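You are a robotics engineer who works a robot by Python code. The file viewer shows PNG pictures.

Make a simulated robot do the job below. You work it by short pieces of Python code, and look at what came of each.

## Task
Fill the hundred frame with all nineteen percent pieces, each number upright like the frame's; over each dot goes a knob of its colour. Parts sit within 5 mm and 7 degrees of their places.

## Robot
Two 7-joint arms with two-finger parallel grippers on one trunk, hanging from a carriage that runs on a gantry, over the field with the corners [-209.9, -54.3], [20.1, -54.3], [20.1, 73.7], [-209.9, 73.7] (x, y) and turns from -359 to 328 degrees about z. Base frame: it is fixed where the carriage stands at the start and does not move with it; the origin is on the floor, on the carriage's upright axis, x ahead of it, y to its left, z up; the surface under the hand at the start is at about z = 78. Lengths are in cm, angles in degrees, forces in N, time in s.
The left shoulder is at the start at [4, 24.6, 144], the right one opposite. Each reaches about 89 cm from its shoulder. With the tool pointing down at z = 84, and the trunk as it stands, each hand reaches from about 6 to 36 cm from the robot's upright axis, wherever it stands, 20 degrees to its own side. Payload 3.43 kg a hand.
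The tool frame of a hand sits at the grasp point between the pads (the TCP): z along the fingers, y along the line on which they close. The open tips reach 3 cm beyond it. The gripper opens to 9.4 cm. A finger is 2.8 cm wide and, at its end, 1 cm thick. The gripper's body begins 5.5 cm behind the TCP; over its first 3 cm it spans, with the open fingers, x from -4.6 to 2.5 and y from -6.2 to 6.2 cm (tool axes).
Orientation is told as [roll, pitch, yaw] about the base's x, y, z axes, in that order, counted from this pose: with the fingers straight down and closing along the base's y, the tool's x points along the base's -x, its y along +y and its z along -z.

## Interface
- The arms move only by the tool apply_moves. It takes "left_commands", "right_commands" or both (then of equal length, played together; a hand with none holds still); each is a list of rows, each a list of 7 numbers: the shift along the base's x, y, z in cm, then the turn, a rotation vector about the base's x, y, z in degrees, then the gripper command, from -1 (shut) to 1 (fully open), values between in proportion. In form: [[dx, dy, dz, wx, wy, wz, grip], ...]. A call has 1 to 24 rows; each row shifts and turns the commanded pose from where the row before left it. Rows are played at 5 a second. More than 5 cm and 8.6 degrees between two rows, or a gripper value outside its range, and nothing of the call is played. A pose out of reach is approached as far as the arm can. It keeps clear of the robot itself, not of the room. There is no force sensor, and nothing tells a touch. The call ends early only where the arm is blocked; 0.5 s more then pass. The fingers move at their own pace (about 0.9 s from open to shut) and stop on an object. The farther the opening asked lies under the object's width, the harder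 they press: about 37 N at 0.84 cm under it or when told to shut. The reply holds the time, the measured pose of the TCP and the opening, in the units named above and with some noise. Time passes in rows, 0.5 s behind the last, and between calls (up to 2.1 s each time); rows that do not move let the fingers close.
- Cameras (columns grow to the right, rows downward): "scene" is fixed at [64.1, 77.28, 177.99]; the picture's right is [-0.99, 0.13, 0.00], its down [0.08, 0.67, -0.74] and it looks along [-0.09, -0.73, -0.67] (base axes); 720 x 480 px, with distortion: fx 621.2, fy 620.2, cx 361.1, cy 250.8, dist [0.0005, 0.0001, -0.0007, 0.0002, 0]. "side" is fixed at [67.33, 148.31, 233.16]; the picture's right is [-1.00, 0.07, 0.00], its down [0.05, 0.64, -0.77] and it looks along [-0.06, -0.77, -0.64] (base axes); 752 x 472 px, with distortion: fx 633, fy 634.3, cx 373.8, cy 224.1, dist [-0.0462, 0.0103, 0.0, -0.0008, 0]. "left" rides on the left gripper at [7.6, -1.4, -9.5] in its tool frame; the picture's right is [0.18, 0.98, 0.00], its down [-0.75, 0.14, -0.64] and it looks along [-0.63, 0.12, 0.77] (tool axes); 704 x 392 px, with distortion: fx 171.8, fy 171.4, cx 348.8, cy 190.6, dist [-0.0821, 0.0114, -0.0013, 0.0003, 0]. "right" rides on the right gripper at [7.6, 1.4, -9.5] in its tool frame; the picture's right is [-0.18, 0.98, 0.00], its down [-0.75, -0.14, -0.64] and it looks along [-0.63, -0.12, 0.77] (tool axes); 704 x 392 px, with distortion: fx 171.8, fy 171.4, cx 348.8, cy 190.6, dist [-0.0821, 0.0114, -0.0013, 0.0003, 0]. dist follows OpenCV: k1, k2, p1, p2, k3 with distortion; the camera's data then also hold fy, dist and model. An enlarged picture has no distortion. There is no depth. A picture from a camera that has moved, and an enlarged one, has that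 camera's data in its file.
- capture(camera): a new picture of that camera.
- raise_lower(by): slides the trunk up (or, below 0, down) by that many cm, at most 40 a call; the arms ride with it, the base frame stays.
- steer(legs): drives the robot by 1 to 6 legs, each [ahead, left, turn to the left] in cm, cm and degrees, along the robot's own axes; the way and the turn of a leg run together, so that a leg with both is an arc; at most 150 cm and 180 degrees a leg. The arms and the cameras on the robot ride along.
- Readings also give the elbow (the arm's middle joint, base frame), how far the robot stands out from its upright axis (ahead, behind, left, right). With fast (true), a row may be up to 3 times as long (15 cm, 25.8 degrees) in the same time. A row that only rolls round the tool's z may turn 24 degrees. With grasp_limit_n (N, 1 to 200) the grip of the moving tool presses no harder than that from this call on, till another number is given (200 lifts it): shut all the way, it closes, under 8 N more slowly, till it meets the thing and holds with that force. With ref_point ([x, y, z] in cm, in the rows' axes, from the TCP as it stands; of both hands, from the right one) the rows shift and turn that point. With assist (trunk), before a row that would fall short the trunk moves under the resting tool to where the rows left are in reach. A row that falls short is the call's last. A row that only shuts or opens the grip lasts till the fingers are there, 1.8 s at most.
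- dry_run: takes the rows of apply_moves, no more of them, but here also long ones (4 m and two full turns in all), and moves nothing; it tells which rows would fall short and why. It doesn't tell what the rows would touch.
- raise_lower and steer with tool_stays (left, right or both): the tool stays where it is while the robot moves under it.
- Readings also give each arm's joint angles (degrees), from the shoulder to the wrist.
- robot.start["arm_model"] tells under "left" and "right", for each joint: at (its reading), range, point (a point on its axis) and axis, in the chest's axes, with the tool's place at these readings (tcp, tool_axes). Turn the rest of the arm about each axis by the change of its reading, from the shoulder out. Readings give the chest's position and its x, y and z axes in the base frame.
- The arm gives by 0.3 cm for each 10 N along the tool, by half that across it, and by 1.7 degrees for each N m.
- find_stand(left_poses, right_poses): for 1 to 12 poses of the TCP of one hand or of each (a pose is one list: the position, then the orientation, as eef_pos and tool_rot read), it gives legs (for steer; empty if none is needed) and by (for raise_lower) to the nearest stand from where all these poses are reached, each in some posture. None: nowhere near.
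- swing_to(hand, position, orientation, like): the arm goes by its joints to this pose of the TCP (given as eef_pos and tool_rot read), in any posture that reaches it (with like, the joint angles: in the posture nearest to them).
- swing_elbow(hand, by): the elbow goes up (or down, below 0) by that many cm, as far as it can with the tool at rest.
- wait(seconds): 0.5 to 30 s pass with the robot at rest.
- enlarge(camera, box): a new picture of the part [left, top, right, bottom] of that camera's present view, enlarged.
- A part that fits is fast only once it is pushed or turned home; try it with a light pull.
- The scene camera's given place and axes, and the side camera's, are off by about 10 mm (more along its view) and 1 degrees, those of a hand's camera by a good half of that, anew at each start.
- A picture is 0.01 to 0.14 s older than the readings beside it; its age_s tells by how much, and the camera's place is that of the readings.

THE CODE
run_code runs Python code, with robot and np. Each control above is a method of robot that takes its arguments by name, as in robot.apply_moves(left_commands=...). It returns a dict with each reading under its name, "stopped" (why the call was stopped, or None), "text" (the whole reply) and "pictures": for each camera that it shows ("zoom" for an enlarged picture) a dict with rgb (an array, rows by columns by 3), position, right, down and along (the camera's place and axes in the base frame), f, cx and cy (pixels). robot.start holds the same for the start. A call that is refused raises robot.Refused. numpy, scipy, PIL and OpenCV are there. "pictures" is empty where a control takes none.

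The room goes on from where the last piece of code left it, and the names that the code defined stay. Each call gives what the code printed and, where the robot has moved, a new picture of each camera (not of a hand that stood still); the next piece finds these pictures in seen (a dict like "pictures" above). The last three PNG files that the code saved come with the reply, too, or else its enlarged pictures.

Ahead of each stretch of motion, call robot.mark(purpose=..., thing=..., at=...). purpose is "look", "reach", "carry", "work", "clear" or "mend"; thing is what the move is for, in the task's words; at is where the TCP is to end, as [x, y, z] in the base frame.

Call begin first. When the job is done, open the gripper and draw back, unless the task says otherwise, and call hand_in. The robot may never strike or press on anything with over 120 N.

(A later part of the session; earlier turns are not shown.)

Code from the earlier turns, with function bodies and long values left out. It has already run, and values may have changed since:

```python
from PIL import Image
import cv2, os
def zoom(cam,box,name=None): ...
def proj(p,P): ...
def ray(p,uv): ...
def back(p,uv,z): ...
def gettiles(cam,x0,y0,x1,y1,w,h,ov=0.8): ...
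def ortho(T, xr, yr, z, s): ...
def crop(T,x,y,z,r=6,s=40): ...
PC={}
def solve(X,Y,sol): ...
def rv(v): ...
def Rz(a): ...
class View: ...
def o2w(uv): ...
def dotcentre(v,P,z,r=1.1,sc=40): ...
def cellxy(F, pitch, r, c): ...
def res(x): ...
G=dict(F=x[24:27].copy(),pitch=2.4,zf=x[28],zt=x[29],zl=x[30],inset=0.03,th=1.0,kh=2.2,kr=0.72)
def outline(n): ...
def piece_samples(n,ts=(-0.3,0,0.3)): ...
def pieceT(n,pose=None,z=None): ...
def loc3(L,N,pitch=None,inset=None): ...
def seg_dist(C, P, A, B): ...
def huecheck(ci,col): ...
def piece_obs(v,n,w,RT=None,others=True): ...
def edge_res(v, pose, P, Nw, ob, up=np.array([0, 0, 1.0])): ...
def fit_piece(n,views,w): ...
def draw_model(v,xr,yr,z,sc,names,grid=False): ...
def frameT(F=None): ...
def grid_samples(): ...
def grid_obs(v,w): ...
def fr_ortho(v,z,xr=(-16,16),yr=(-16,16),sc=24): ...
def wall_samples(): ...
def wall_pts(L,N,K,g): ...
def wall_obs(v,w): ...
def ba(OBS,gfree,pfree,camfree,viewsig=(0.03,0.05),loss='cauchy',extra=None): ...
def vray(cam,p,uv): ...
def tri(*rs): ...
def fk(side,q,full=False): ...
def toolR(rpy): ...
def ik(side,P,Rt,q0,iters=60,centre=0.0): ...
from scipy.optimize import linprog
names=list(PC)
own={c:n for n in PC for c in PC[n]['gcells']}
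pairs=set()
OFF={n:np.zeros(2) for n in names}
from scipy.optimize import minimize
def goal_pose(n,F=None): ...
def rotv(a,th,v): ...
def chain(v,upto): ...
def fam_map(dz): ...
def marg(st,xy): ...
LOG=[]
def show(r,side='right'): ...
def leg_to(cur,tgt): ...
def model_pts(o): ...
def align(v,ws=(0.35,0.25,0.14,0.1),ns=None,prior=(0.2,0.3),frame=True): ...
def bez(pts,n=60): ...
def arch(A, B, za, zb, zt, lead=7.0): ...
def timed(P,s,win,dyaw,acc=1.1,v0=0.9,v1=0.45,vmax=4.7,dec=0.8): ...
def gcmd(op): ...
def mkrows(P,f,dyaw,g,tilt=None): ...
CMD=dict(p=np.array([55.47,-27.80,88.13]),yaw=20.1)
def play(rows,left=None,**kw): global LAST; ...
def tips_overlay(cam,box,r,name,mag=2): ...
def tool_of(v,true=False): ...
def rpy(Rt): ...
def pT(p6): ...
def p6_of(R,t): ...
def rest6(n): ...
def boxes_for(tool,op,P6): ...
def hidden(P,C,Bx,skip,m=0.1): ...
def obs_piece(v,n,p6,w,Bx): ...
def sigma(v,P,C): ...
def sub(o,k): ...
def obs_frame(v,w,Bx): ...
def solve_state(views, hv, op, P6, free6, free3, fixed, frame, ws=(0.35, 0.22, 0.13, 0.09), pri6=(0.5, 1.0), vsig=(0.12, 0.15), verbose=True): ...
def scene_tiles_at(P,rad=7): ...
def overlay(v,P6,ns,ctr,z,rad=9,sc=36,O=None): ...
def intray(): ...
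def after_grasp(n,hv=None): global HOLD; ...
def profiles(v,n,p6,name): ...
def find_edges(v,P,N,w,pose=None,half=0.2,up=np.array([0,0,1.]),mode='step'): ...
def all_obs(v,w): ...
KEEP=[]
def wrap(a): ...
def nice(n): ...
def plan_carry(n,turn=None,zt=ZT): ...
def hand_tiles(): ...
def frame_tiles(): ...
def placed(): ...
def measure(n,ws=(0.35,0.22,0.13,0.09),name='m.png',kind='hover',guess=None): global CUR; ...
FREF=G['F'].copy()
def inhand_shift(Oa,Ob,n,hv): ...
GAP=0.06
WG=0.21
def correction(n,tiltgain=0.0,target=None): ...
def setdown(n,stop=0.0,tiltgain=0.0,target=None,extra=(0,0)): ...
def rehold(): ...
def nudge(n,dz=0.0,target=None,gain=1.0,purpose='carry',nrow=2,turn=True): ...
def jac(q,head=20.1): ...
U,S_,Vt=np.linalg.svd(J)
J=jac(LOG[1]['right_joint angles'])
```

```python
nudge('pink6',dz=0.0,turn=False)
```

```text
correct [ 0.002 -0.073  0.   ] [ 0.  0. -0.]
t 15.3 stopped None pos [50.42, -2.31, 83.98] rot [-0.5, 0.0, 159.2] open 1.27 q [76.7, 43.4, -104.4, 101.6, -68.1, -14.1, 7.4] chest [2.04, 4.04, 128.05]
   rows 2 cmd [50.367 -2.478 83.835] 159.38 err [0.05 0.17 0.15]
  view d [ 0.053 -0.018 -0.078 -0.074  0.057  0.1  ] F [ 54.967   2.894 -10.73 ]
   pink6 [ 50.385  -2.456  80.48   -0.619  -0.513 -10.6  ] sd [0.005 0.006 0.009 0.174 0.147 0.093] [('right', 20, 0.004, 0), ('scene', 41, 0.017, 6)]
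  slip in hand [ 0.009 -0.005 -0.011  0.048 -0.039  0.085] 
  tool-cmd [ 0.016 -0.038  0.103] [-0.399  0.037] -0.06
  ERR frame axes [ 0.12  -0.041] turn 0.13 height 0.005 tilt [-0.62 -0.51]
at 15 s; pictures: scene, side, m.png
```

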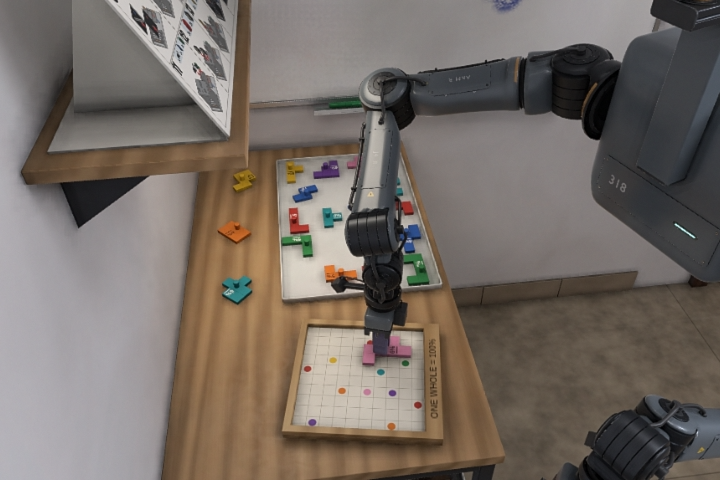

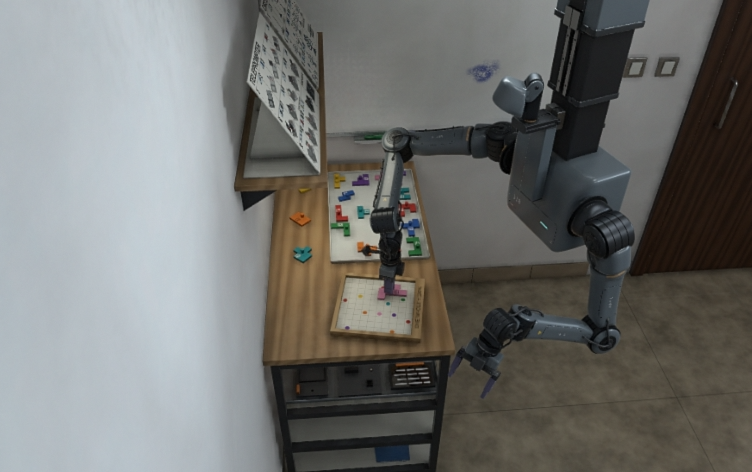

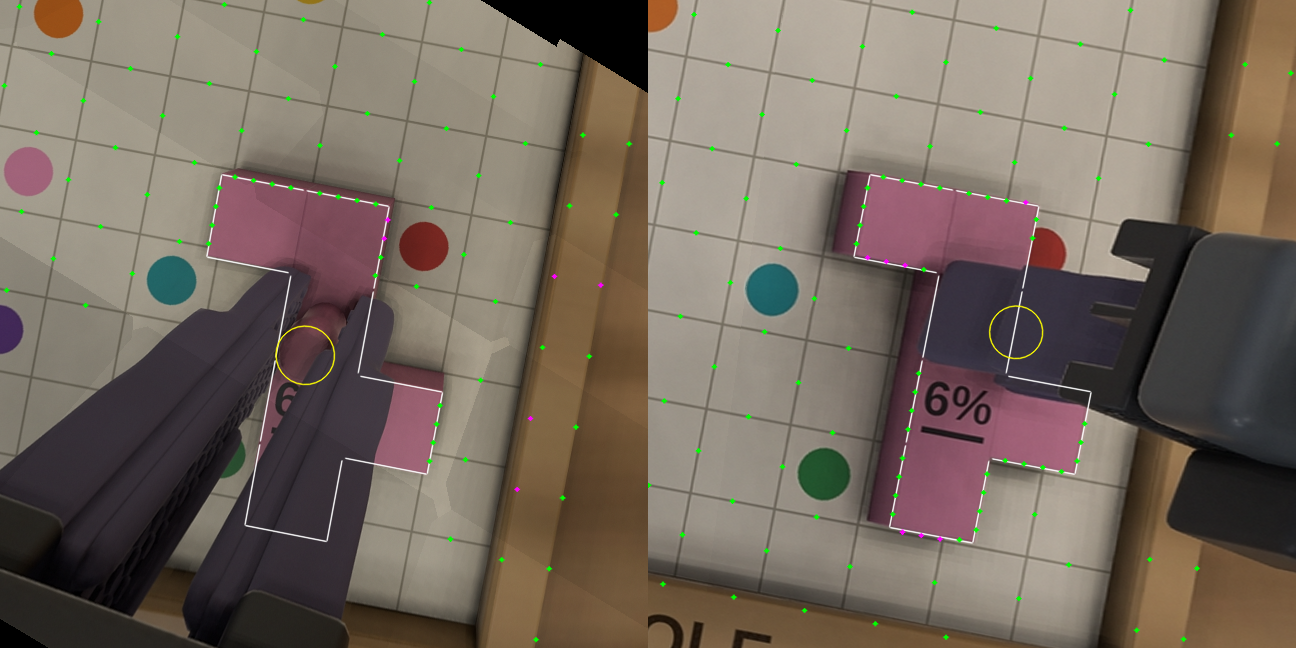

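```python
rehold(); measure('pink6',ws=(0.3,0.15,0.12,0.09),kind='again')
print([p.get('age_s') for p in CUR['hv'].T][:5],[p.get('age_s') for p in CUR['sv'].T])
r=robot.wait(seconds=0.5); show(r); LAST=r
rehold(); measure('pink6',ws=(0.3,0.15,0.12,0.09),kind='again')
print([p.get('age_s') for p in CUR['hv'].T][:5],[p.get('age_s') for p in CUR['sv'].T])
```

```text
view d [ 0.052 -0.019 -0.077 -0.073  0.056  0.099] F [ 54.967   2.894 -10.731]
   pink6 [ 50.386  -2.454  80.482  -0.655  -0.529 -10.578] sd [0.005 0.006 0.009 0.175 0.148 0.094] [('right', 20, 0.004, 0), ('scene', 41, 0.017, 6)]
  slip in hand [ 0.008 -0.     0.    -0.04  -0.013  0.057] 
  tool-cmd [ 0.015 -0.039  0.103] [-0.4    0.038] -0.06
  ERR frame axes [ 0.121 -0.04 ] turn 0.15 height 0.007 tilt [-0.65 -0.53]
[0.026, 0.026, 0.026, 0.026, 0.026] [0.064, 0.064, 0.064, 0.064]
t 15.8 stopped None pos [50.41, -2.3, 83.98] rot [-0.5, 0.0, 159.2] open 1.27 q [76.7, 43.4, -104.4, 101.6, -68.1, -14.1, 7.4] chest [2.03, 4.04, 128.06]
  view d [ 0.058 -0.02  -0.076 -0.074  0.056  0.096] F [ 54.967   2.894 -10.732]
   pink6 [ 50.387  -2.449  80.49   -0.755  -0.501 -10.555] sd [0.005 0.006 0.01  0.196 0.146 0.094] [('right', 20, 0.004, 0), ('scene', 40, 0.015, 6)]
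  slip in hand [ 0.009 -0.002  0.004 -0.089  0.039  0.038] 
  tool-cmd [ 0.013 -0.032  0.102] [-0.399  0.054] -0.04
  ERR frame axes [ 0.121 -0.034] turn 0.18 height 0.014 tilt [-0.75 -0.5 ]
[0.038, 0.038, 0.038, 0.038, 0.038] [0.109, 0.109, 0.109, 0.109]
at 16 s; pictures: scene, side, m.png
```

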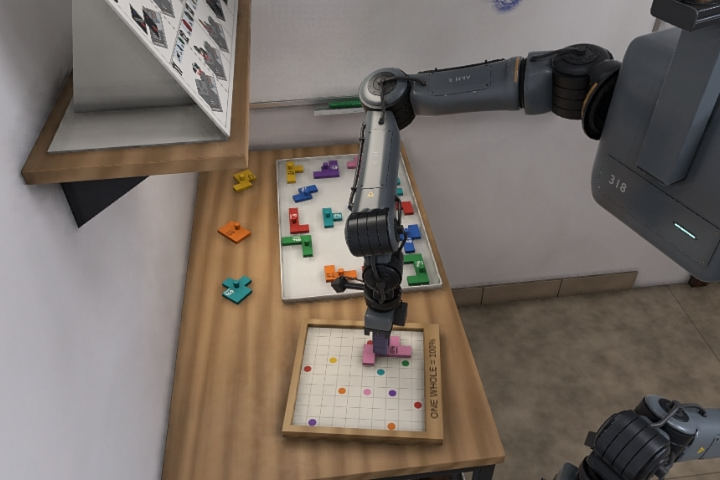

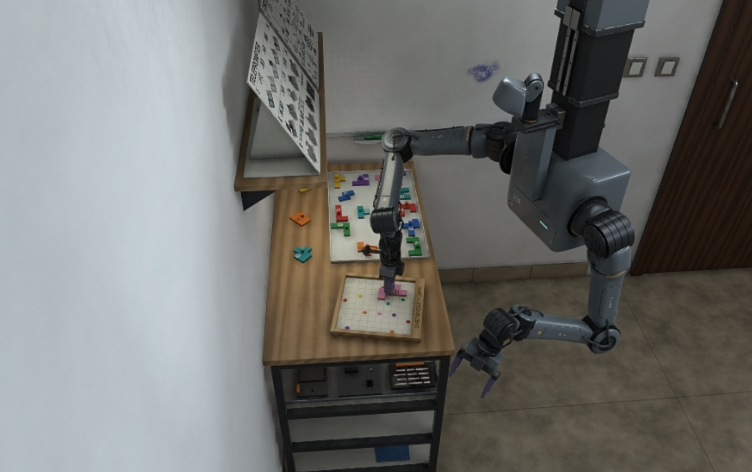

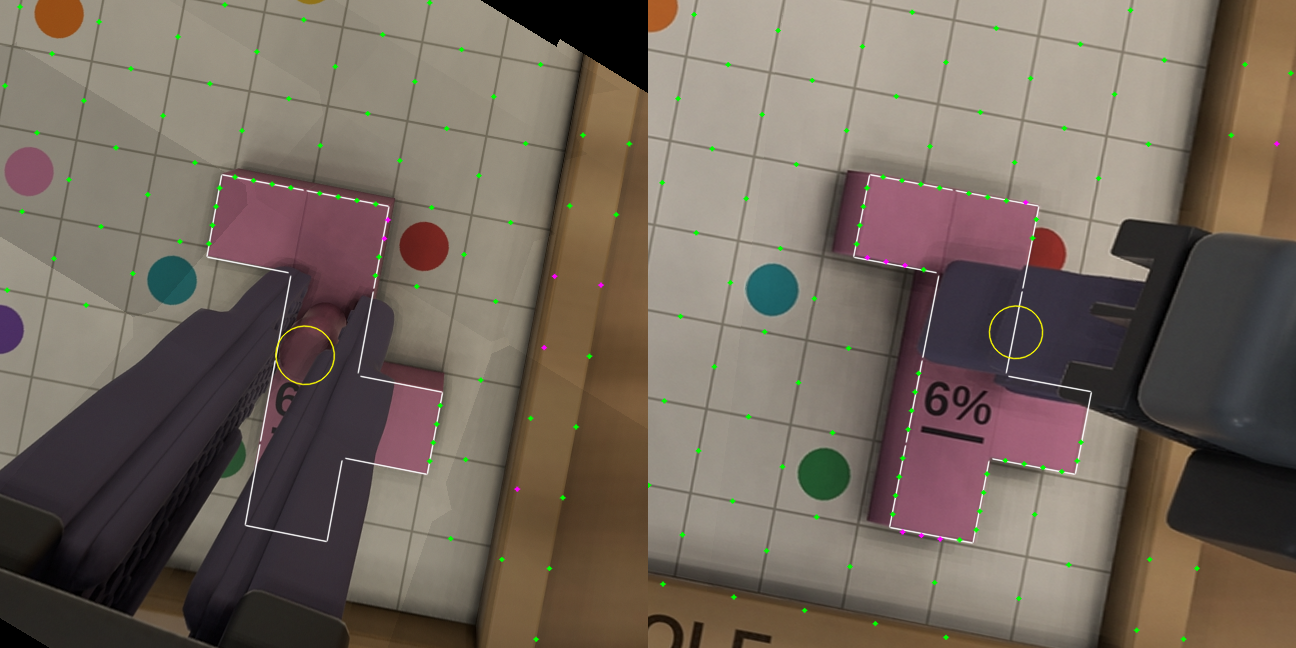

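```python
import glob
fs=sorted(f for f in os.listdir('.') if 'zoom' not in f); print(fs)
sc=[f for f in fs if f.endswith('scene.png')]
def shift(a,b,box):
    x0,y0,x1,y1=box; A=cv2.cvtColor(a[y0:y1,x0:x1],cv2.COLOR_RGB2GRAY).astype(np.float32); B=cv2.cvtColor(b[y0:y1,x0:x1],cv2.COLOR_RGB2GRAY).astype(np.float32)
    M=np.eye(2,3,dtype=np.float32); cv2.findTransformECC(A,B,M,cv2.MOTION_TRANSLATION,(3,100,1e-6),None,3); return M[:,2].round(2)
I=[np.array(Image.open(f).convert('RGB')) for f in sc[-5:]]
for f,im in zip(sc[-4:],I[1:]):
    print(f,'trunk',shift(I[0],im,(590,120,715,270)),'left arm',shift(I[0],im,(580,400,715,478)),'tray',shift(I[0],im,(215,160,330,305)),'wrist',shift(I[1],im,(345,200,410,290)),'elbow',shift(I[1],im,(355,60,430,130)))
for k in KEEP[1:]: print(k['kind'],k['cmd'],k['tool'][0],rpy(k['tool'][1]),k['d'])
```

```text
['.link', '.mark', '.new', '.shown', 'a.png', 'b.png', 'c.png', 'f.png', 'g.png', 'l.png', 'm.png', 'now.json', 'o.png', 'o2.png', 'o_left.png', 'o_right.png', 'o_side.png', 'pics', 'printed.txt', 'r.png', 's1.png', 's2.png', 's3.png', 's4.png', 's5.png', 's6.png', 'z_frame.png', 'z_loose.png', 'z_tray.png']
hover [50.23  -2.434 85.319] [50.23  -2.544 85.387] [  0.105   0.174 159.321] [ 0.018 -0.04   0.073 -0.081 -0.008  0.032]
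down [50.274 -2.331 83.805] [50.177 -2.374 83.938] [ -0.395   0.03  159.352] [ 0.08  -0.112  0.022 -0.115  0.031  0.036]
nudge [50.365 -2.405 83.835] [50.273 -2.383 83.939] [ -0.393   0.008 159.334] [-0.041 -0.114 -0.09  -0.046  0.08  -0.011]
nudge [50.367 -2.478 83.835] [50.383 -2.516 83.938] [ -0.399   0.037 159.318] [ 0.053 -0.018 -0.078 -0.074  0.057  0.1  ]
again [50.367 -2.478 83.835] [50.383 -2.516 83.938] [ -0.4     0.038 159.317] [ 0.052 -0.019 -0.077 -0.073  0.056  0.099]
again [50.367 -2.478 83.835] [50.38  -2.51  83.937] [ -0.399   0.054 159.335] [ 0.058 -0.02  -0.076 -0.074  0.056  0.096]
at 16 s; pictures: none, as the robot has not moved
```

```python
sc=sorted((f for f in glob.glob('pics/*scene*.png')),key=os.path.getmtime); print(sc[-6:])
I=[np.array(Image.open(f).convert('RGB')) for f in sc[-5:]]
for f,im in zip(sc[-4:],I[1:]):
    print(f,'trunk',shift(I[0],im,(590,120,715,270)),'left arm',shift(I[0],im,(580,400,715,478)),'tray',shift(I[0],im,(215,160,330,305)),'wrist',shift(I[1],im,(345,200,410,290)),'elbow',shift(I[1],im,(355,60,430,130)))
```

```text
['pics/212_scene.png', 'pics/217_scene.png', 'pics/270_scene.png', 'pics/397_scene.png', 'pics/335_scene.png', 'pics/457_scene.png']
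pics/270_scene.png trunk [-0.08 -0.03] left arm [-0.31 -0.15] tray [0.14 0.45] wrist [-0.  0.] elbow [0. 0.]
Traceback (most recent call last):
  File "code42", line 5, in <module>
    print(f,'trunk',shift(I[0],im,(590,120,715,270)),'left arm',shift(I[0],im,(580,400,715,478)),'tray',shift(I[0],im,(215,160,330,305)),'wrist',shift(I[1],im,(345,200,410,290)),'elbow',shift(I[1],im,(355,60,430,130)))
                                                                                                                                                 ~~~~~^^^^^^^^^^^^^^^^^^^^^^^^^^^
  File "code41", line 7, in shift
    M=np.eye(2,3,dtype=np.float32); cv2.findTransformECC(A,B,M,cv2.MOTION_TRANSLATION,(3,100,1e-6),None,3); return M[:,2].round(2)
                                    ~~~~~~~~~~~~~~~~~~~~^^^^^^^^^^^^^^^^^^^^^^^^^^^^^^^^^^^^^^^^^^^^^^^^^^
cv2.error: OpenCV(4.12.0) /io/opencv/modules/video/src/ecc.cpp:589: error: (-7:Iterations do not converge) The algorithm stopped before its convergence. The correlation is going to be minimized. Images may be uncorrelated or non-overlapped in function 'findTransformECC'
at 16 s; pictures: none, as the robot has not moved
```

```python
sc=sorted(glob.glob('pics/*scene*.png')); print(sc[-7:])
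I=[np.array(Image.open(f).convert('RGB')) for f in sc[-5:]]
def sh(a,b,box):
    try: return shift(a,b,box)
    except Exception as e: return None
for f,im in zip(sc[-5:],I):
    print(f,'trunk',sh(I[-1],im,(590,120,715,270)),'left arm',sh(I[-1],im,(580,400,715,478)),'tray',sh(I[-1],im,(215,160,330,305)),'wrist',sh(I[-1],im,(345,200,410,290)),'elbow',sh(I[-1],im,(355,60,430,130)))
```

```text
['pics/217_scene.png', 'pics/270_scene.png', 'pics/304_scene.png', 'pics/335_scene.png', 'pics/366_scene.png', 'pics/397_scene.png', 'pics/457_scene.png']
pics/304_scene.png trunk [ 0.08 -0.03] left arm [0.07 0.  ] tray [ 0.01 -0.  ] wrist [ 1.44 -5.78] elbow [-0.21 -4.31]
pics/335_scene.png trunk [-0. -0.] left arm [0.01 0.01] tray [0. 0.] wrist [1.17 0.25] elbow [0.1  0.25]
pics/366_scene.png trunk [0.03 0.02] left arm [0.04 0.1 ] tray [0. 0.] wrist [0.67 0.33] elbow [0.   0.36]
pics/397_scene.png trunk [-0.01 -0.01] left arm [-0.02 -0.03] tray [ 0.01 -0.  ] wrist [-0.05 -0.01] elbow [-0.   -0.03]
pics/457_scene.png trunk [-0. -0.] left arm [-0. -0.] tray [ 0. -0.] wrist [0. 0.] elbow [-0. -0.]
at 16 s; pictures: none, as the robot has not moved
```

```python
nudge('pink6',dz=0.12,turn=False,gain=0.85,nrow=3)
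```

```text
correct [-0.096  0.047  0.12 ] [ 0.  0. -0.]
t 16.7 stopped None pos [50.24, -2.43, 83.99] rot [-0.5, 0.0, 159.3] open 1.27 q [76.7, 43.5, -104.4, 102.1, -68.3, -14.3, 7.8] chest [2.03, 4.04, 128.06]
   rows 3 cmd [50.272 -2.43  83.955] 159.38 err [-0.03  0.    0.04]
  view d [ 0.011 -0.01   0.039 -0.075  0.069 -0.023] F [ 54.968   2.894 -10.727]
   pink6 [ 50.16   -2.413  80.569  -0.822  -0.671 -10.435] sd [0.005 0.006 0.01  0.196 0.146 0.091] [('right', 20, 0.007, 2), ('scene', 40, 0.014, 2)]
  slip in hand [ 0.006  0.    -0.006 -0.081 -0.169  0.08 ] 
  tool-cmd [-0.123 -0.044  0.068] [-0.4    0.048] -0.0
  ERR frame axes [-0.11 -0.04] turn 0.29 height 0.094 tilt [-0.82 -0.67]
at 17 s; pictures: scene, side, m.png
```

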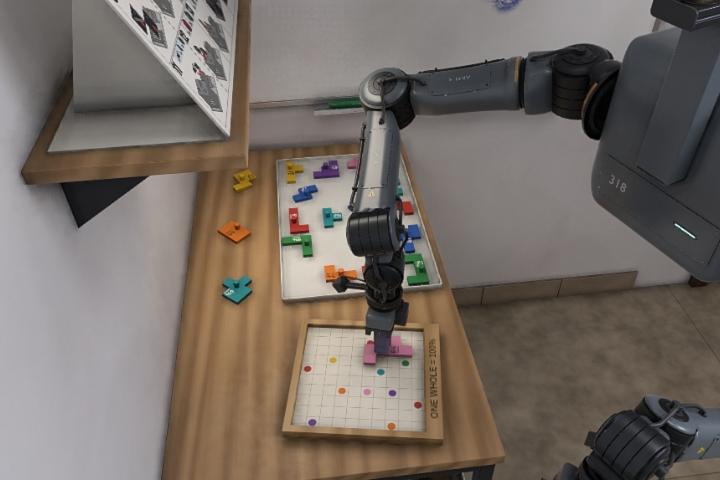

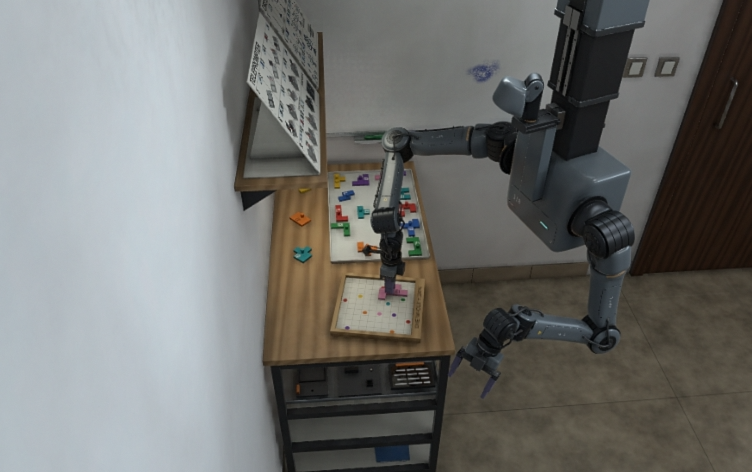

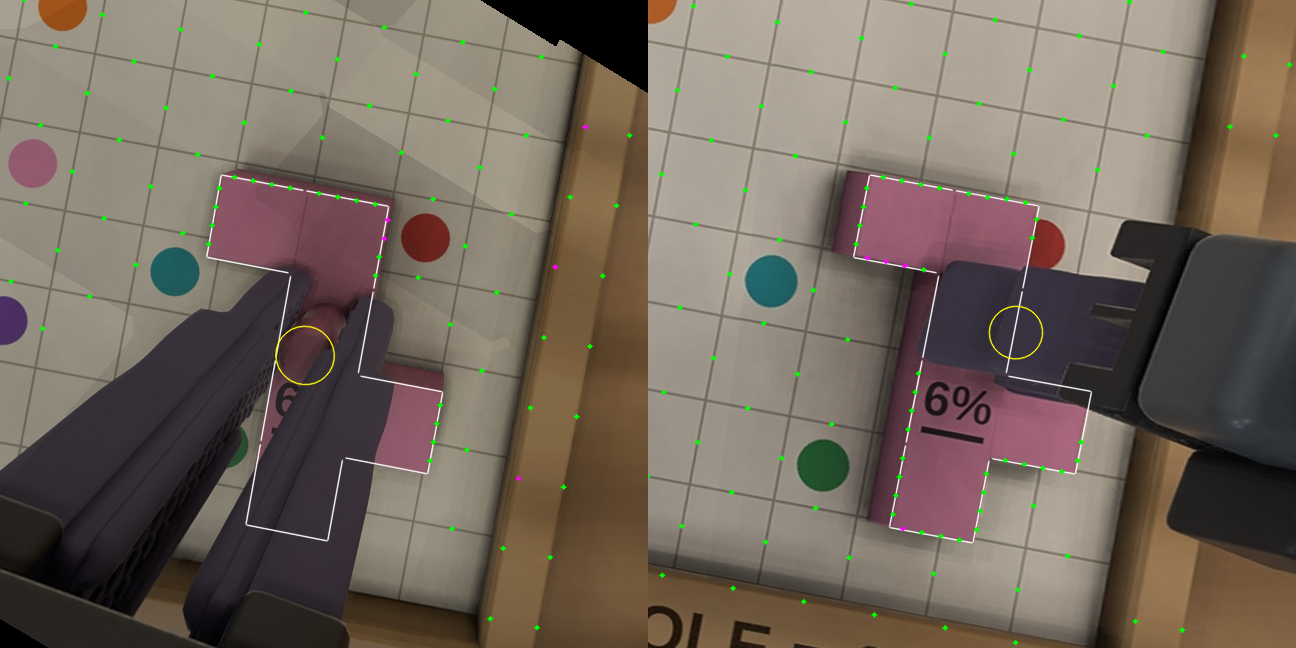

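```python
n='pink6'; dl,w=correction(n); print(dl)
g=gcmd(2.8)
rows=[[dl[0],dl[1],dl[2],0,0,0,-1],[0,0,0,0,0,0,g],[0,0,0.5,0,0,0,g],[0,0,1.0,0,0,0,g],[0,0,1.2,0,0,0,g],[0,0,1.0,0,0,0,g],[0,0,0.5,0,0,0,g]]
robot.mark(purpose='clear',thing=nice(n),at=[float(a) for a in CMD['p']+dl+[0,0,4.2]])
play([[float(a) for a in q] for q in rows])
PC[n]['held']=False; PC[n]['placed']=True; PC[n]['pose']=goal_pose(n)
def check(n,hand=True,name='m.png'):
    global CUR
    hv=hand_tiles(); sv=frame_tiles(); pl=[m for m in placed() if m!=n]; P6={m:rest6(m) for m in placed()}
    solve_state([hv],hv,LAST['right_opening'],P6,[],[],pl,True,ws=(0.3,0.22),verbose=False); G['F']=FREF.copy()
    P6,O=solve_state([hv,sv],hv,LAST['right_opening'],P6,[n],pl,[],True,ws=(0.3,0.2,0.12,0.09))
    t,Rt=tool_of(hv,True); gp=goal_pose(n); Rf=Rz(G['F'][2])[:2,:2]
    print('  tool-cmd',t-CMD['p'],rpy(Rt)[:2],round(wrap(rpy(Rt)[2]-CMD['yaw']),2))
    print('  ERR frame axes',(P6[n][:2]-gp[:2])@Rf,'turn',round(wrap(P6[n][5]-gp[2]),2),'height',round(P6[n][2]-G['zf']-G['th'],3),'tilt',P6[n][3:5].round(2))
    for m in placed(): PC[m]['pose']=P6[m][[0,1,5]].copy()
    CUR=dict(n=n,p6=P6[n],tool=(t,Rt),hv=hv,sv=sv,O=O,P6=P6,cmd=CMD['p'].copy(),yaw=CMD['yaw'])
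    KEEP.append(dict(kind='check',n=n,R0=hv.R0,C0=hv.C0,d=hv.d.copy(),cmd=CMD['p'].copy(),yaw=CMD['yaw'],p6=P6[n].copy(),tool=(t,Rt)))
    Image.fromarray(np.hstack([overlay(v,P6,P6,P6[n],P6[n][2],O=O) for v in (hv,sv)])).save(name)
check(n)
```

```text
[ 0.116  0.019 -0.094]
t 18.9 stopped None pos [50.29, -2.29, 88.05] rot [-0.5, 0.0, 159.2] open 2.81 q [80.3, 45.0, -101.9, 106.0, -73.3, -11.8, 10.8] chest [2.03, 4.04, 128.06]
   rows 7 cmd [50.387 -2.411 88.061] 159.38 err [-0.1   0.12 -0.01]
  view d [ 0.024 -0.028  0.125 -0.077 -0.038 -0.001] F [ 54.967   2.894 -10.733]
   pink6 [ 50.308  -2.353  80.475  -0.546  -0.016 -11.008] sd [0.005 0.005 0.008 0.148 0.108 0.061] [('right', 34, 0.005, 0), ('scene', 48, 0.012, 2)]
  tool-cmd [-0.068  0.001  0.033] [-0.382  0.08 ] -0.06
  ERR frame axes [0.026 0.046] turn -0.28 height -0.001 tilt [-0.55 -0.02]
at 19 s; pictures: scene, right, side, m.png
```

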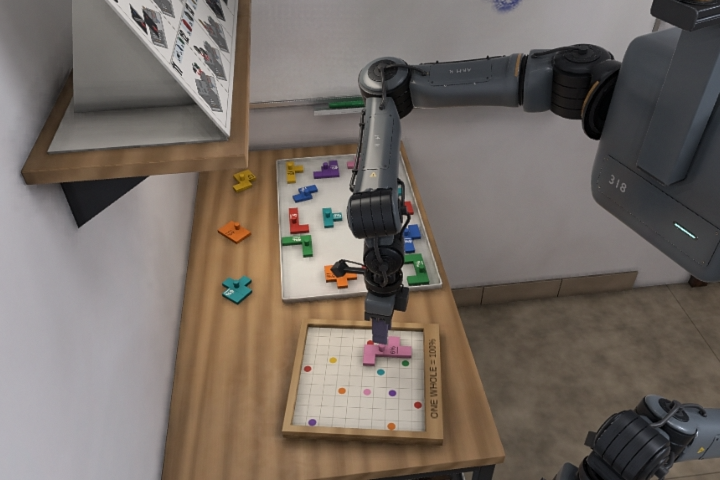

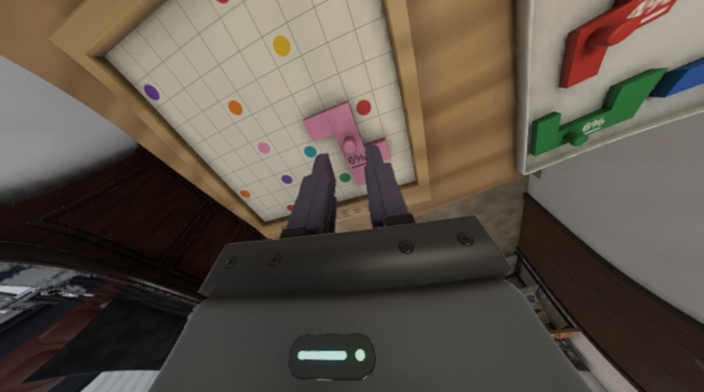

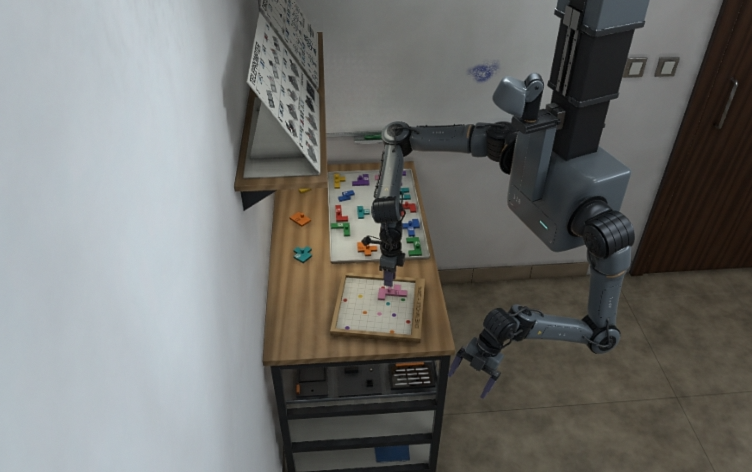

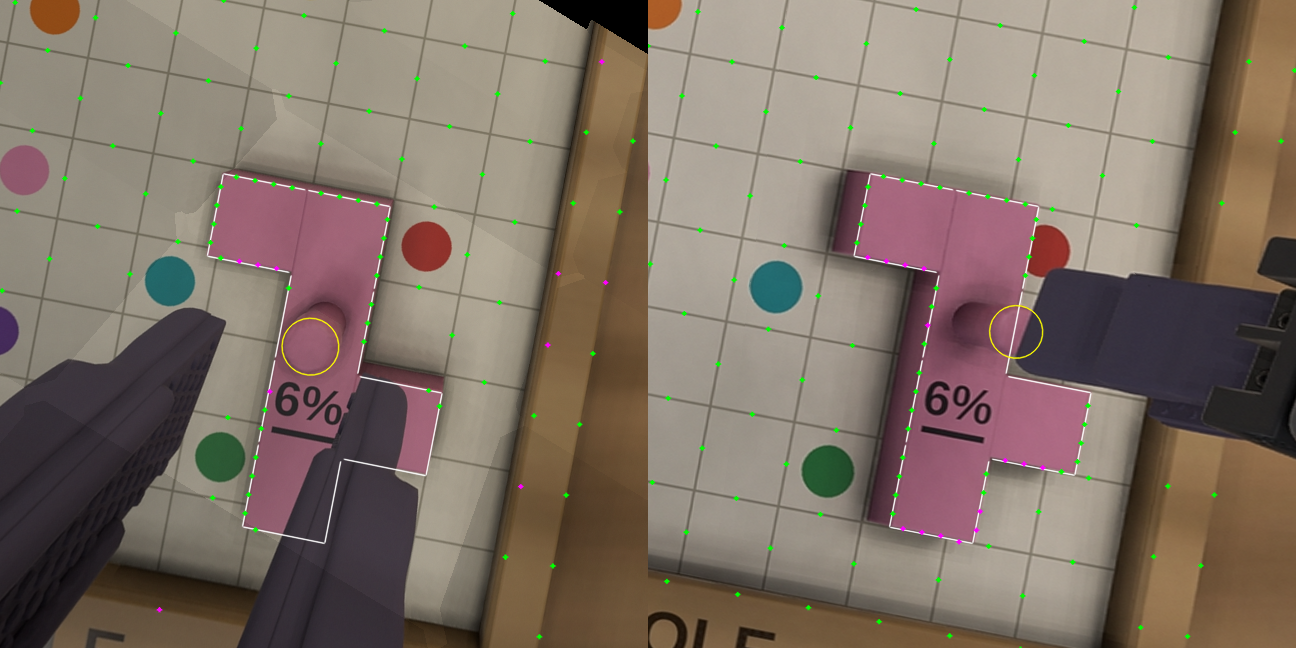

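```python
import time
from scipy.special import ndtr
ID={n:i for i,n in enumerate(names)}; ID['W-']=19; ID['W+']=19
NB={(n,ax):([a for a,b,x_ in pairs if b==n and x_==ax],[b for a,b,x_ in pairs if a==n and x_==ax]) for n in names for ax in (0,1)}
def bg(a): return WG if a[0]=='W' else GAP
PA={ax:[(ID[a],ID[b],WG if 'W' in a+b else GAP) for a,b,x_ in pairs if x_==ax] for ax in (0,1)}
def windows(order,done,ax):
    seen_=set(done)|{'W-','W+'}; W=[]
    for n in order:
        lo,hi=NB[n,ax]; W.append([(ID[a],ID[b],bg(a)+bg(b)) for a in lo if a in seen_ for b in hi if b in seen_]); seen_.add(n)
    return W
BP=[0.12,0.18,0.24,0.30,0.38,0.5]
def fcost(w): return 2*ndtr(-w/2/0.075)
SEG=[((fcost(b)-fcost(a))/(b-a),a) for a,b in zip(BP[:-1],BP[1:])]
CACHE={}
def axis_lp(order,done,ax,fixed,gmin=0.02,lim=0.26):
    W=[w for w in windows(order,done,ax) if w]; key=(ax,tuple(sorted(tuple(sorted(w)) for w in W)),tuple(sorted(fixed.items())),gmin,lim)
    if key in CACHE: return CACHE[key]
    m=len(W); nv=20+m+19; A=[];b=[]
    for i,j,g in PA[ax]:
        if (i in fixed or i==19) and (j in fixed or j==19): continue
        r=np.zeros(nv); r[i]+=1; r[j]-=1; A.append(r); b.append(g-gmin)
    for k,w in enumerate(W):
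        for i,j,g in w:
            for sl,a in SEG:  # cost_k >= f(a)+sl*(x_j-x_i+g-a)
                r=np.zeros(nv); r[j]+=sl; r[i]-=sl; r[20+k]=-1; A.append(r); b.append(-fcost(a)-sl*(g-a))
    for i in range(19):
        for sg in (1,-1):
            r=np.zeros(nv); r[i]=sg; r[20+m+i]=-1; A.append(r); b.append(sg*OFF[names[i]][ax])
    bd=[(fixed[i],fixed[i]) if i in fixed else (-lim,lim) for i in range(19)]+[(0,0)]+[(0,None)]*(m+19)
    s=linprog(np.r_[np.zeros(20),np.ones(m),np.full(19,0.01)],np.array(A),np.array(b),bounds=bd,method='highs')
    CACHE[key]=(s.fun,s.x[:20]) if s.status==0 else (99,None); return CACHE[key]
def cur_off(n):
    Rf=Rz(G['F'][2])[:2,:2]; return (PC[n]['pose'][:2]-cellxy(G['F'],2.4,*PC[n]['goal']))@Rf
def order_cost(order):
    done=placed(); return sum(axis_lp(order,done,ax,{ID[n]:round(float(cur_off(n)[ax]),3) for n in done})[0] for ax in (0,1))
def report(order):
    done=placed(); X=[axis_lp(order,done,ax,{ID[n]:round(float(cur_off(n)[ax]),3) for n in done})[1] for ax in (0,1)]; W=[windows(order,done,ax) for ax in (0,1)]
    for k,n in enumerate(order):
        print('  ',n,np.array([X[0][ID[n]],X[1][ID[n]]]),[round(float(min([X[ax][j]-X[ax][i]+g for i,j,g in W[ax][k]],default=9)),2) for ax in (0,1)])
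    return X
AONLY={'red4','blue5','pink5','green6','blue6','red6','teal5','purple5'}; BONLY={'teal6','orange6','yellow6','yellow5','purple6'}
def switches(order):
    st='A';c=0
    for n in order:
        w='A' if n in AONLY else 'B' if n in BONLY else st
        c+=w!=st; st=w
    return c
def anneal(order,pen,T=25,seed=0,t0=0.12):
    rg_=np.random.default_rng(seed); f=lambda o:order_cost(o)+pen*switches(o); c=f(order); best=(c,list(order)); st=time.time()
    while time.time()-st<T:
        o=list(order); i,j=rg_.integers(len(o),size=2); o.insert(j,o.pop(i)); c2=f(o); tmp=t0*(1-(time.time()-st)/T)+0.005
        if c2<c or rg_.random()<np.exp((c-c2)/tmp):
            order,c=o,c2
            if c<best[0]: best=(c,list(o))
    return best
rest=[n for n in names if n!='pink6']; o0=[n for n in rest if n not in BONLY]+[n for n in rest if n in BONLY]
print(cur_off('pink6'),order_cost(o0))
b1=anneal(o0,0.4,40); print(b1,switches(b1[1]),order_cost(b1[1])); report(b1[1])
b2=anneal(o0,0.02,40); print(b2,switches(b2[1]),order_cost(b2[1])); report(b2[1]); print(len(CACHE))
```

```text
[-0.    -0.023] 3.4670783998872667
(2.014425544699673, ['teal5', 'red4', 'green6', 'red6', 'green5', 'teal4', 'blue5', 'purple5', 'orange5', 'blue6', 'red5', 'pink5', 'yellow5', 'orange6', 'teal6', 'purple6', 'blue4', 'yellow6']) 1 1.614425544699673
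   teal5 [ 0.19 -0.1 ] [9.0, 9.0]
   red4 [-0.   -0.03] [9.0, 0.25]
   green6 [-0.   -0.07] [9.0, 9.0]
   red6 [ 0.19 -0.07] [9.0, 9.0]
   green5 [-0.19 -0.03] [0.27, 9.0]
   teal4 [ 0.04  -0.063] [0.31, 9.0]
   blue5 [-0.19 -0.07] [0.31, 9.0]
   purple5 [0.15 0.19] [9.0, 9.0]
   orange5 [-0.01 -0.11] [9.0, 9.0]
   blue6 [-0.01  0.19] [9.0, 0.38]
   red5 [-0.19  -0.063] [9.0, 0.34]
   pink5 [0.03  0.055] [9.0, 0.37]
   yellow5 [-0.073 -0.128] [0.27, 0.24]
   orange6 [-0.073  0.19 ] [0.3, 9.0]
   teal6 [0.08  0.048] [0.28, 0.38]
   purple6 [-0.06   0.094] [0.34, 0.37]
   blue4 [ 0.08 -0.1 ] [0.31, 0.12]
   yellow6 [ 0.066 -0.039] [0.31, 0.12]
(1.6216368826741454, ['green5', 'teal4', 'blue5', 'purple5', 'red5', 'yellow5', 'orange6', 'purple6', 'blue6', 'teal5', 'red4', 'red6', 'pink5', 'green6', 'yellow6', 'orange5', 'blue4', 'teal6']) 3 1.5616368826741454
   green5 [-0.19  -0.023] [0.27, 9.0]
   teal4 [ 0.03  -0.063] [0.31, 9.0]
   blue5 [-0.19  -0.063] [0.3, 9.0]
   purple5 [0.16 0.19] [9.0, 9.0]
   red5 [-0.19  -0.063] [9.0, 0.33]
   yellow5 [-0.073 -0.15 ] [0.27, 0.25]
   orange6 [-0.23  0.19] [9.0, 9.0]
   purple6 [-0.23   0.094] [9.0, 0.37]
   blue6 [-0.05  0.19] [0.51, 9.0]
   teal5 [ 0.19 -0.15] [9.0, 9.0]
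   red4 [-0.01 -0.11] [9.0, 0.25]
   red6 [ 0.19 -0.15] [9.0, 9.0]
   pink5 [-0.05  0.19] [0.3, 0.37]
   green6 [-0.01 -0.15] [9.0, 9.0]
   yellow6 [ 0.066 -0.11 ] [0.32, 0.12]
   orange5 [-0.05 -0.15] [0.36, 0.46]
   blue4 [ 0.08 -0.11] [0.32, 0.12]
   teal6 [0.08  0.048] [0.32, 0.46]
8710
at 19 s; pictures: none, as the robot has not moved
```

```python
def obs_piece(v,n,p6,w,Bx):
    R,t=pT(p6)
    if 'S5' not in PC[n]:
        L,N,K=piece_samples(n,(-0.36,-0.18,0,0.18,0.36)); cell=np.round(L+0.5*N); PC[n]['S5']=(L,N,K,cell)
    L,N,K,cell=PC[n]['S5']
    Pl,Nl=loc3(L,N); P=Pl@R.T+t; Nw=Nl@R.T; pose=v.pose(); C=pose[1]
    th=np.degrees(np.arctan2(((C-P)*Nw).sum(1),(C-P)@R[:,2]))
    ok=~hidden(P,C,Bx,(n,'s') if v.cam=='right' else (n,),0.1+w*.5)
    if w>0.15: ok&=~K
    sliver=(th>0)&(th<9); free=np.ones(len(L),bool)
    if (PC[n].get('placed') or PC[n].get('held')) and t[1]>-14 and t[2]<G['zf']+G['th']+0.8:
        r0,c0=PC[n]['goal']
        for i,c in enumerate(cell):
            m=own.get((r0-int(c[0]),c0-int(c[1]))); free[i]=m is not None and not PC[m].get('placed')
    ok&=~sliver|free|(th<0.7)
    Z=np.where(sliver&free,-0.88,0.); P=P+Z[:,None]*R[:,2]
    ok&=v.margin(v.nproj(P,pose)).max(0)>3
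    if ok.sum()<1: return None
    L,N,P,Nw,Z,th=L[ok],N[ok],P[ok],Nw[ok],Z[ok],th[ok]
    ob,so,gs,ci,co,ok=find_edges(v,P,Nw,w,pose,half=0.15,up=R[:,2])
    ok&=(huecheck(ci,PC[n]['col'])|(Z<0))&(gs>50)
    if ok.sum()<1: return None
    sg=sigma(v,P,C)*np.where(th>0,1.5,1)
    return dict(v=v,n=n,L=L[ok],N=N[ok],Z=Z[ok],th=th[ok],ob=ob[ok],so=so[ok],gs=gs[ok],sig=sg[ok])
import inspect
_loc3=loc3
def solve_state(views,hv,op,P6,free6,free3,fixed,frame,ws=(0.35,0.22,0.13,0.09),pri6=(0.5,0.5),vsig=(0.12,0.12),verbose=True,pri3=(0.06,0.8)):
    P6={n:p.copy() for n,p in P6.items()}; Pin={n:p.copy() for n,p in P6.items()}; F0=G['F'].copy()
    for w in ws:
        Bx=boxes_for(tool_of(hv,True),op,P6); O=[]
        for v in views:
            if frame: O+=obs_frame(v,w,Bx)
            O+=[o for o in (obs_piece(v,n,P6[n],w if n in free6 or v is hv else min(w,0.19),Bx) for n in list(free6)+list(free3)+list(fixed)) if o]
        idx={};x=[];x0=[];ps=[]
        def add(k,val,v0,sg): idx[k]=np.arange(len(x),len(x)+len(val)); x.extend(val); x0.extend(v0); ps.extend(sg)
        add('v',hv.d,np.array([0,0,0,0,0,0.]),[vsig[0]]*3+[vsig[1]]*3)
        if frame: add('F',G['F'],F0,[0.03,0.03,0.1])
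        for n in free6: add(n,P6[n],Pin[n],[pri6[0]]*3+[pri6[1]]*2+[3])
        for n in free3: add(n,P6[n][[0,1,5]],Pin[n][[0,1,5]],[pri3[0]]*2+[pri3[1]])
        x=np.array(x,float);x0=np.array(x0);ps=np.array(ps)
        def getp(x,n):
            if n in free6: return x[idx[n]]
            p=P6[n].copy()
            if n in free3: p[[0,1,5]]=x[idx[n]]
            return p
        def one(x,o):
            v=o['v']; pose=v.pose(None,x[idx['v']]) if v is hv else v.pose(); n=o['n']; up=np.array([0,0,1.])
            if n in('grid','wall'):
                g=dict(G,F=x[idx['F']])
                if n=='wall': P,Nw=wall_pts(o['L'],o['N'],o['K'],g)
                else:
                    R,t=frameT(g['F']); Pl,Nl=loc3(o['L'],o['N'],None,0); P=Pl@R.T+t+[0,0,G['zf']]; Nw=Nl@R.T
            else:
                R,t=pT(getp(x,n)); Pl,Nl=loc3(o['L'],o['N']); Pl[:,2]=o['Z']; P=Pl@R.T+t; Nw=Nl@R.T; up=R[:,2]
            return edge_res(v,pose,P,Nw,o['ob'],up)/o['sig']
        for it in range(6):
            H=np.diag(1/ps**2); b=(x-x0)/ps**2; cs=max(1.3,w/0.06*(0.5**it)*4)
            for o in O:
                ks=(['v'] if o['v'] is hv else [])+['F' if o['n'] in('grid','wall') else o['n']]; I=[idx[k] for k in ks if k in idx]
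                r=one(x,o); o['r']=r*o['sig']
                if not I: continue
                I=np.concatenate(I); J=np.zeros((len(r),len(I)))
                for j,i in enumerate(I):
                    y=x.copy(); y[i]+=1e-5; J[:,j]=(one(y,o)-r)/1e-5
                W=0.35/(1+(r/cs)**2); H[np.ix_(I,I)]+=J.T@(J*W[:,None]); b[I]+=J.T@(r*W)
            x=x-np.linalg.solve(H,b)
        hv.d=x[idx['v']].copy()
        if frame: G['F']=x[idx['F']].copy()
        for n in list(free6)+list(free3): P6[n]=getp(x,n).copy()
    sd=np.sqrt(np.diag(np.linalg.inv(H)))
    if verbose:
        print('  view d',hv.d,'F',G['F'])
        for n in free6: print('  ',n,P6[n],'sd',sd[idx[n]],[(o['v'].cam,len(o['r']),round(float(np.median(abs(o['r']))),3),int((abs(o['r'])>0.04).sum())) for o in O if o['n']==n])
    return P6,O
hv,sv=CUR['hv'],CUR['sv']
for vs in ([hv,sv],[hv],[sv]):
    P6,O=solve_state(vs,hv,2.8,{'pink6':rest6('pink6')},['pink6'],[],[],True,ws=(0.13,0.09))
    P6,O=solve_state(vs,hv,2.8,{'pink6':rest6('pink6')},[],['pink6'],[],True,ws=(0.13,0.09),verbose=False); print('   flat',P6['pink6'])
    for o in O:
        if o['n']=='pink6' and len(vs)==1:
            for nn in ((1,0),(-1,0),(0,1),(0,-1)):
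                k=(o['N']==nn).all(1); print('     ',nn,o['th'][k].round(0)[::3],o['r'][k].round(3))
```

```text
view d [ 0.024 -0.027  0.13  -0.084 -0.033 -0.002] F [ 54.967   2.894 -10.733]
   pink6 [ 50.306  -2.352  80.476  -0.486   0.021 -10.999] sd [0.005 0.006 0.008 0.168 0.111 0.069] [('right', 44, 0.011, 0), ('scene', 60, 0.014, 3)]
   flat [ 50.306  -2.356  80.476   0.      0.    -10.957]
  view d [ 0.019 -0.026  0.126 -0.078 -0.044 -0.004] F [ 54.965   2.895 -10.731]
   pink6 [ 50.28   -2.319  80.359   0.011   0.422 -10.848] sd [0.032 0.032 0.034 0.422 0.248 0.135] [('right', 44, 0.005, 0)]
   flat [ 50.301  -2.351  80.476   0.      0.    -11.012]
      (1, 0) [11. 11. 11. 11.] [-0.01  -0.01  -0.01  -0.011 -0.012 -0.014 -0.003 -0.003 -0.005 -0.006 -0.005]
      (-1, 0) [-19. -19. -37.] [-0.033 -0.033 -0.043 -0.044 -0.043 -0.003 -0.018]
      (0, 1) [-20. -20. -12. -12. -12. -12.] [-0.013  0.002 -0.013 -0.021 -0.02   0.003  0.005 -0.002 -0.003 -0.003 -0.006 -0.008 -0.035  0.005  0.004  0.001]
      (0, -1) [5. 5. 5. 5.] [-0.019 -0.016 -0.019 -0.018  0.002 -0.021 -0.03  -0.03  -0.026  0.037]
  view d [0. 0. 0. 0. 0. 0.] F [ 54.966   2.894 -10.735]
   pink6 [ 50.276  -2.625  80.144  -0.612  -0.039 -10.882] sd [0.019 0.109 0.135 0.193 0.262 0.189] [('scene', 59, 0.009, 2)]
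   flat [ 50.314  -2.363  80.476   0.      0.    -10.829]
      (1, 0) [-3. -3. -3. -3.] [-0.011 -0.007 -0.007 -0.005 -0.006 -0.017 -0.01  -0.007 -0.009 -0.01 ]
      (-1, 0) [ 2.  2. -1. -1. -2.] [ 0.007  0.001  0.006 -0.069 -0.059 -0.025 -0.022 -0.026 -0.009 -0.002 -0.027 -0.028 -0.029 -0.032  0.04 ]
      (0, 1) [38. 38. 39. 39. 39. 39. 39.] [ 0.008 -0.001 -0.01   0.01   0.016  0.014  0.046  0.046 -0.015 -0.019  0.047  0.042  0.049  0.04   0.018  0.037  0.038  0.043  0.042  0.05 ]
      (0, -1) [-40. -40. -40. -40. -40.] [ 0.004  0.007  0.007  0.008 -0.001  0.002  0.008  0.006  0.009 -0.006  0.013  0.016  0.013  0.013]
at 19 s; pictures: none, as the robot has not moved
```

```python
p6=np.array([50.305,-2.355,80.476,0,0,-10.95])
ims=[profiles(hv,'pink6',p6,''),profiles(sv,'pink6',p6,'')]
a=hv.ortho((44,55),(-6.5,2.5),80.476,70)
b=np.hstack(ims); b=cv2.resize(b,None,fx=a.shape[0]/b.shape[0],fy=a.shape[0]/b.shape[0])[:a.shape[0]]
Image.fromarray(np.hstack([a[:b.shape[0]],b])).save('a.png')
for o in CUR['O']:
    if o['n']=='grid': print(o['v'].cam,len(o['r']),np.median(abs(o['r'])))
```

```text
right 113 0.002643131507628066
scene 156 0.002437978548532939
at 19 s; pictures: a.png
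```

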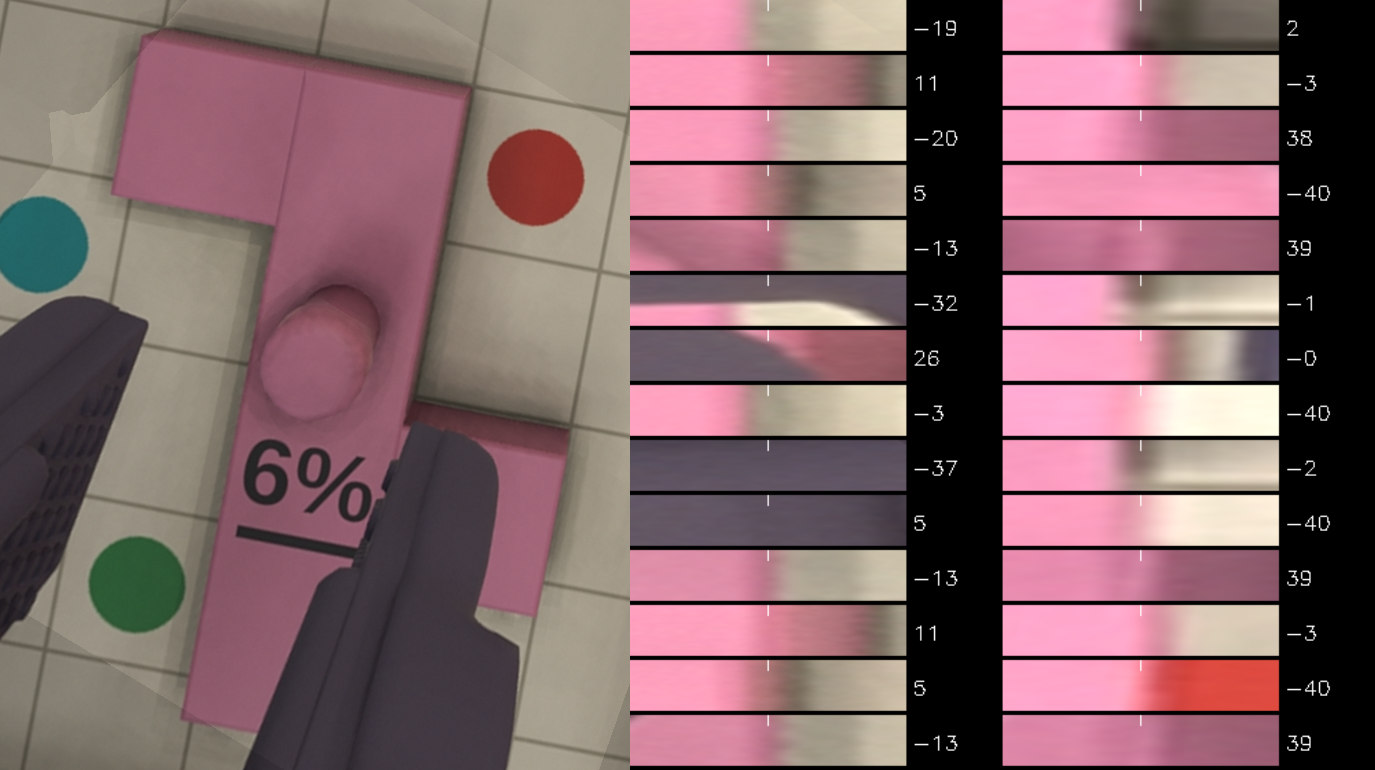

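```python
hv.d=np.array([0.024,-0.027,0.13,-0.084,-0.033,-0.002]); PC['pink6']['pose']=np.array([50.306,-2.356,-10.9]); G['th']=0.95
SAMP=[]  # (stand, cmd, yaw, tool-cmd, in contact)
STAND=0
SAMP.append((0,np.array([64.595,-27.028,85.6]),80.1,np.array([-0.037,0.033,-0.017]),False))
for k in KEEP:
    if k['kind']=='grasp': SAMP.append((0,k['cmd'],k['yaw'],tool_of(k['hv'],True)[0]-k['cmd'],False))
    elif k['kind']!='again': SAMP.append((0,k['cmd'],k['yaw'],k['tool'][0]-k['cmd'],k['cmd'][2]<83.9))
def feat(st,p,yaw):
    # per axis: the stand's offset, hand-eye offset turning with the hand, slow change over the table
    c,s_=np.cos(np.radians(yaw)),np.sin(np.radians(yaw)); X=np.zeros((3,12+2+6))
    for a in range(3): X[a,3*st+a]=0.15; X[a,14+2*a]=0.03*(p[0]-55)/15; X[a,15+2*a]=0.04*(p[1]+15)/30
    X[:2,12:14]=0.06*np.array([[c,-s_],[s_,c]]); return X
def bias(p,yaw,st=None):
    st=STAND if st is None else st; X=[];y=[]
    for s_,c,yw,e,ct in SAMP:
        f=feat(s_,c,yw); k=2 if ct else 3; X+=list(f[:k]); y+=list(e[:k])
    X=np.array(X)/0.055; w=np.linalg.solve(X.T@X+np.eye(X.shape[1]),X.T@np.array(y)/0.055); return feat(st,p,yaw)@w
print(bias([55,0,84],160),bias([40,-58,83],160))
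TIP=0.38; OP=3.0
def grasp_point(n,yaw):
    P=np.r_[PC[n]['pose'][:2],rest6(n)[2]+TIP+3.0]; return P-bias(P,yaw)
def plan_reach(n,yaw,above=0.0,zt=88.0):
    A=CMD['p']; B=grasp_point(n,yaw)+[0,0,above]; dy=yaw-CMD['yaw']
    P,s,win=arch(A,B,max(A[2]+0.01,85.8),max(85.0,B[2]+0.3),max(zt,A[2]+0.02))
    Pp,f=timed(P,s,win,dy,v1=0.4,dec=0.8)
    return mkrows(Pp,f,dy,gcmd(OP)),B
def look_tray(n,tag='look'):
    hv=View('right',gettiles('right',160,10,560,235,117,65)); p=rest6(n)
    oth=[m for m in intray() if np.linalg.norm(PC[m]['pose'][:2]-p[:2])<32]; P6={m:rest6(m) for m in oth}
    P6,O=solve_state([hv],hv,LAST['right_opening'],P6,[],[],oth,False); t,Rt=tool_of(hv,True)
    print('  tool-cmd',t-CMD['p'],rpy(Rt)[:2],round(wrap(rpy(Rt)[2]-CMD['yaw']),2),'n',sum(len(o['r']) for o in O),np.median(np.abs(np.concatenate([o['r'] for o in O]))))
    SAMP.append((STAND,CMD['p'].copy(),CMD['yaw'],t-CMD['p'],False))
    Image.fromarray(overlay(hv,P6,P6,p,p[2],O=O)).save('g.png'); return t
def go(rows,purpose,n,at,**kw):
    d=robot.dry_run(right_commands=rows)
    if not d['text'].startswith('every row'): print(d['text']); raise RuntimeError('not in reach')
    robot.mark(purpose=purpose,thing=nice(n),at=[round(float(a),2) for a in at]); return play(rows,**kw)
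rows,B=plan_reach('teal5',165,above=2.0); print(len(rows),B)
go(rows,'reach','teal5',B-[0,0,2]); t=look_tray('teal5'); print(t[:2]-PC['teal5']['pose'][:2])
```

```text
[-0.059 -0.031  0.044] [-0.057 -0.018  0.028]
17 [ 40.198 -58.641  84.849]
t 22.7 stopped None pos [40.26, -58.52, 84.8] rot [-0.5, -0.2, 164.8] open 2.99 q [74.7, 107.9, -114.6, 84.6, -51.2, 8.4, -76.2] chest [2.03, 4.05, 127.91]
   rows 17 cmd [ 40.198 -58.641  84.849] 165.0 err [ 0.06  0.12 -0.05]
  view d [-0.019 -0.012 -0.028  0.003 -0.08  -0.055] F [ 54.966   2.894 -10.735]
  tool-cmd [-0.07   0.036 -0.008] [-0.342 -0.002] -0.28 n 245 0.009516455482382618
[-0.015  0.057]
at 23 s; pictures: scene, right, side, g.png
```

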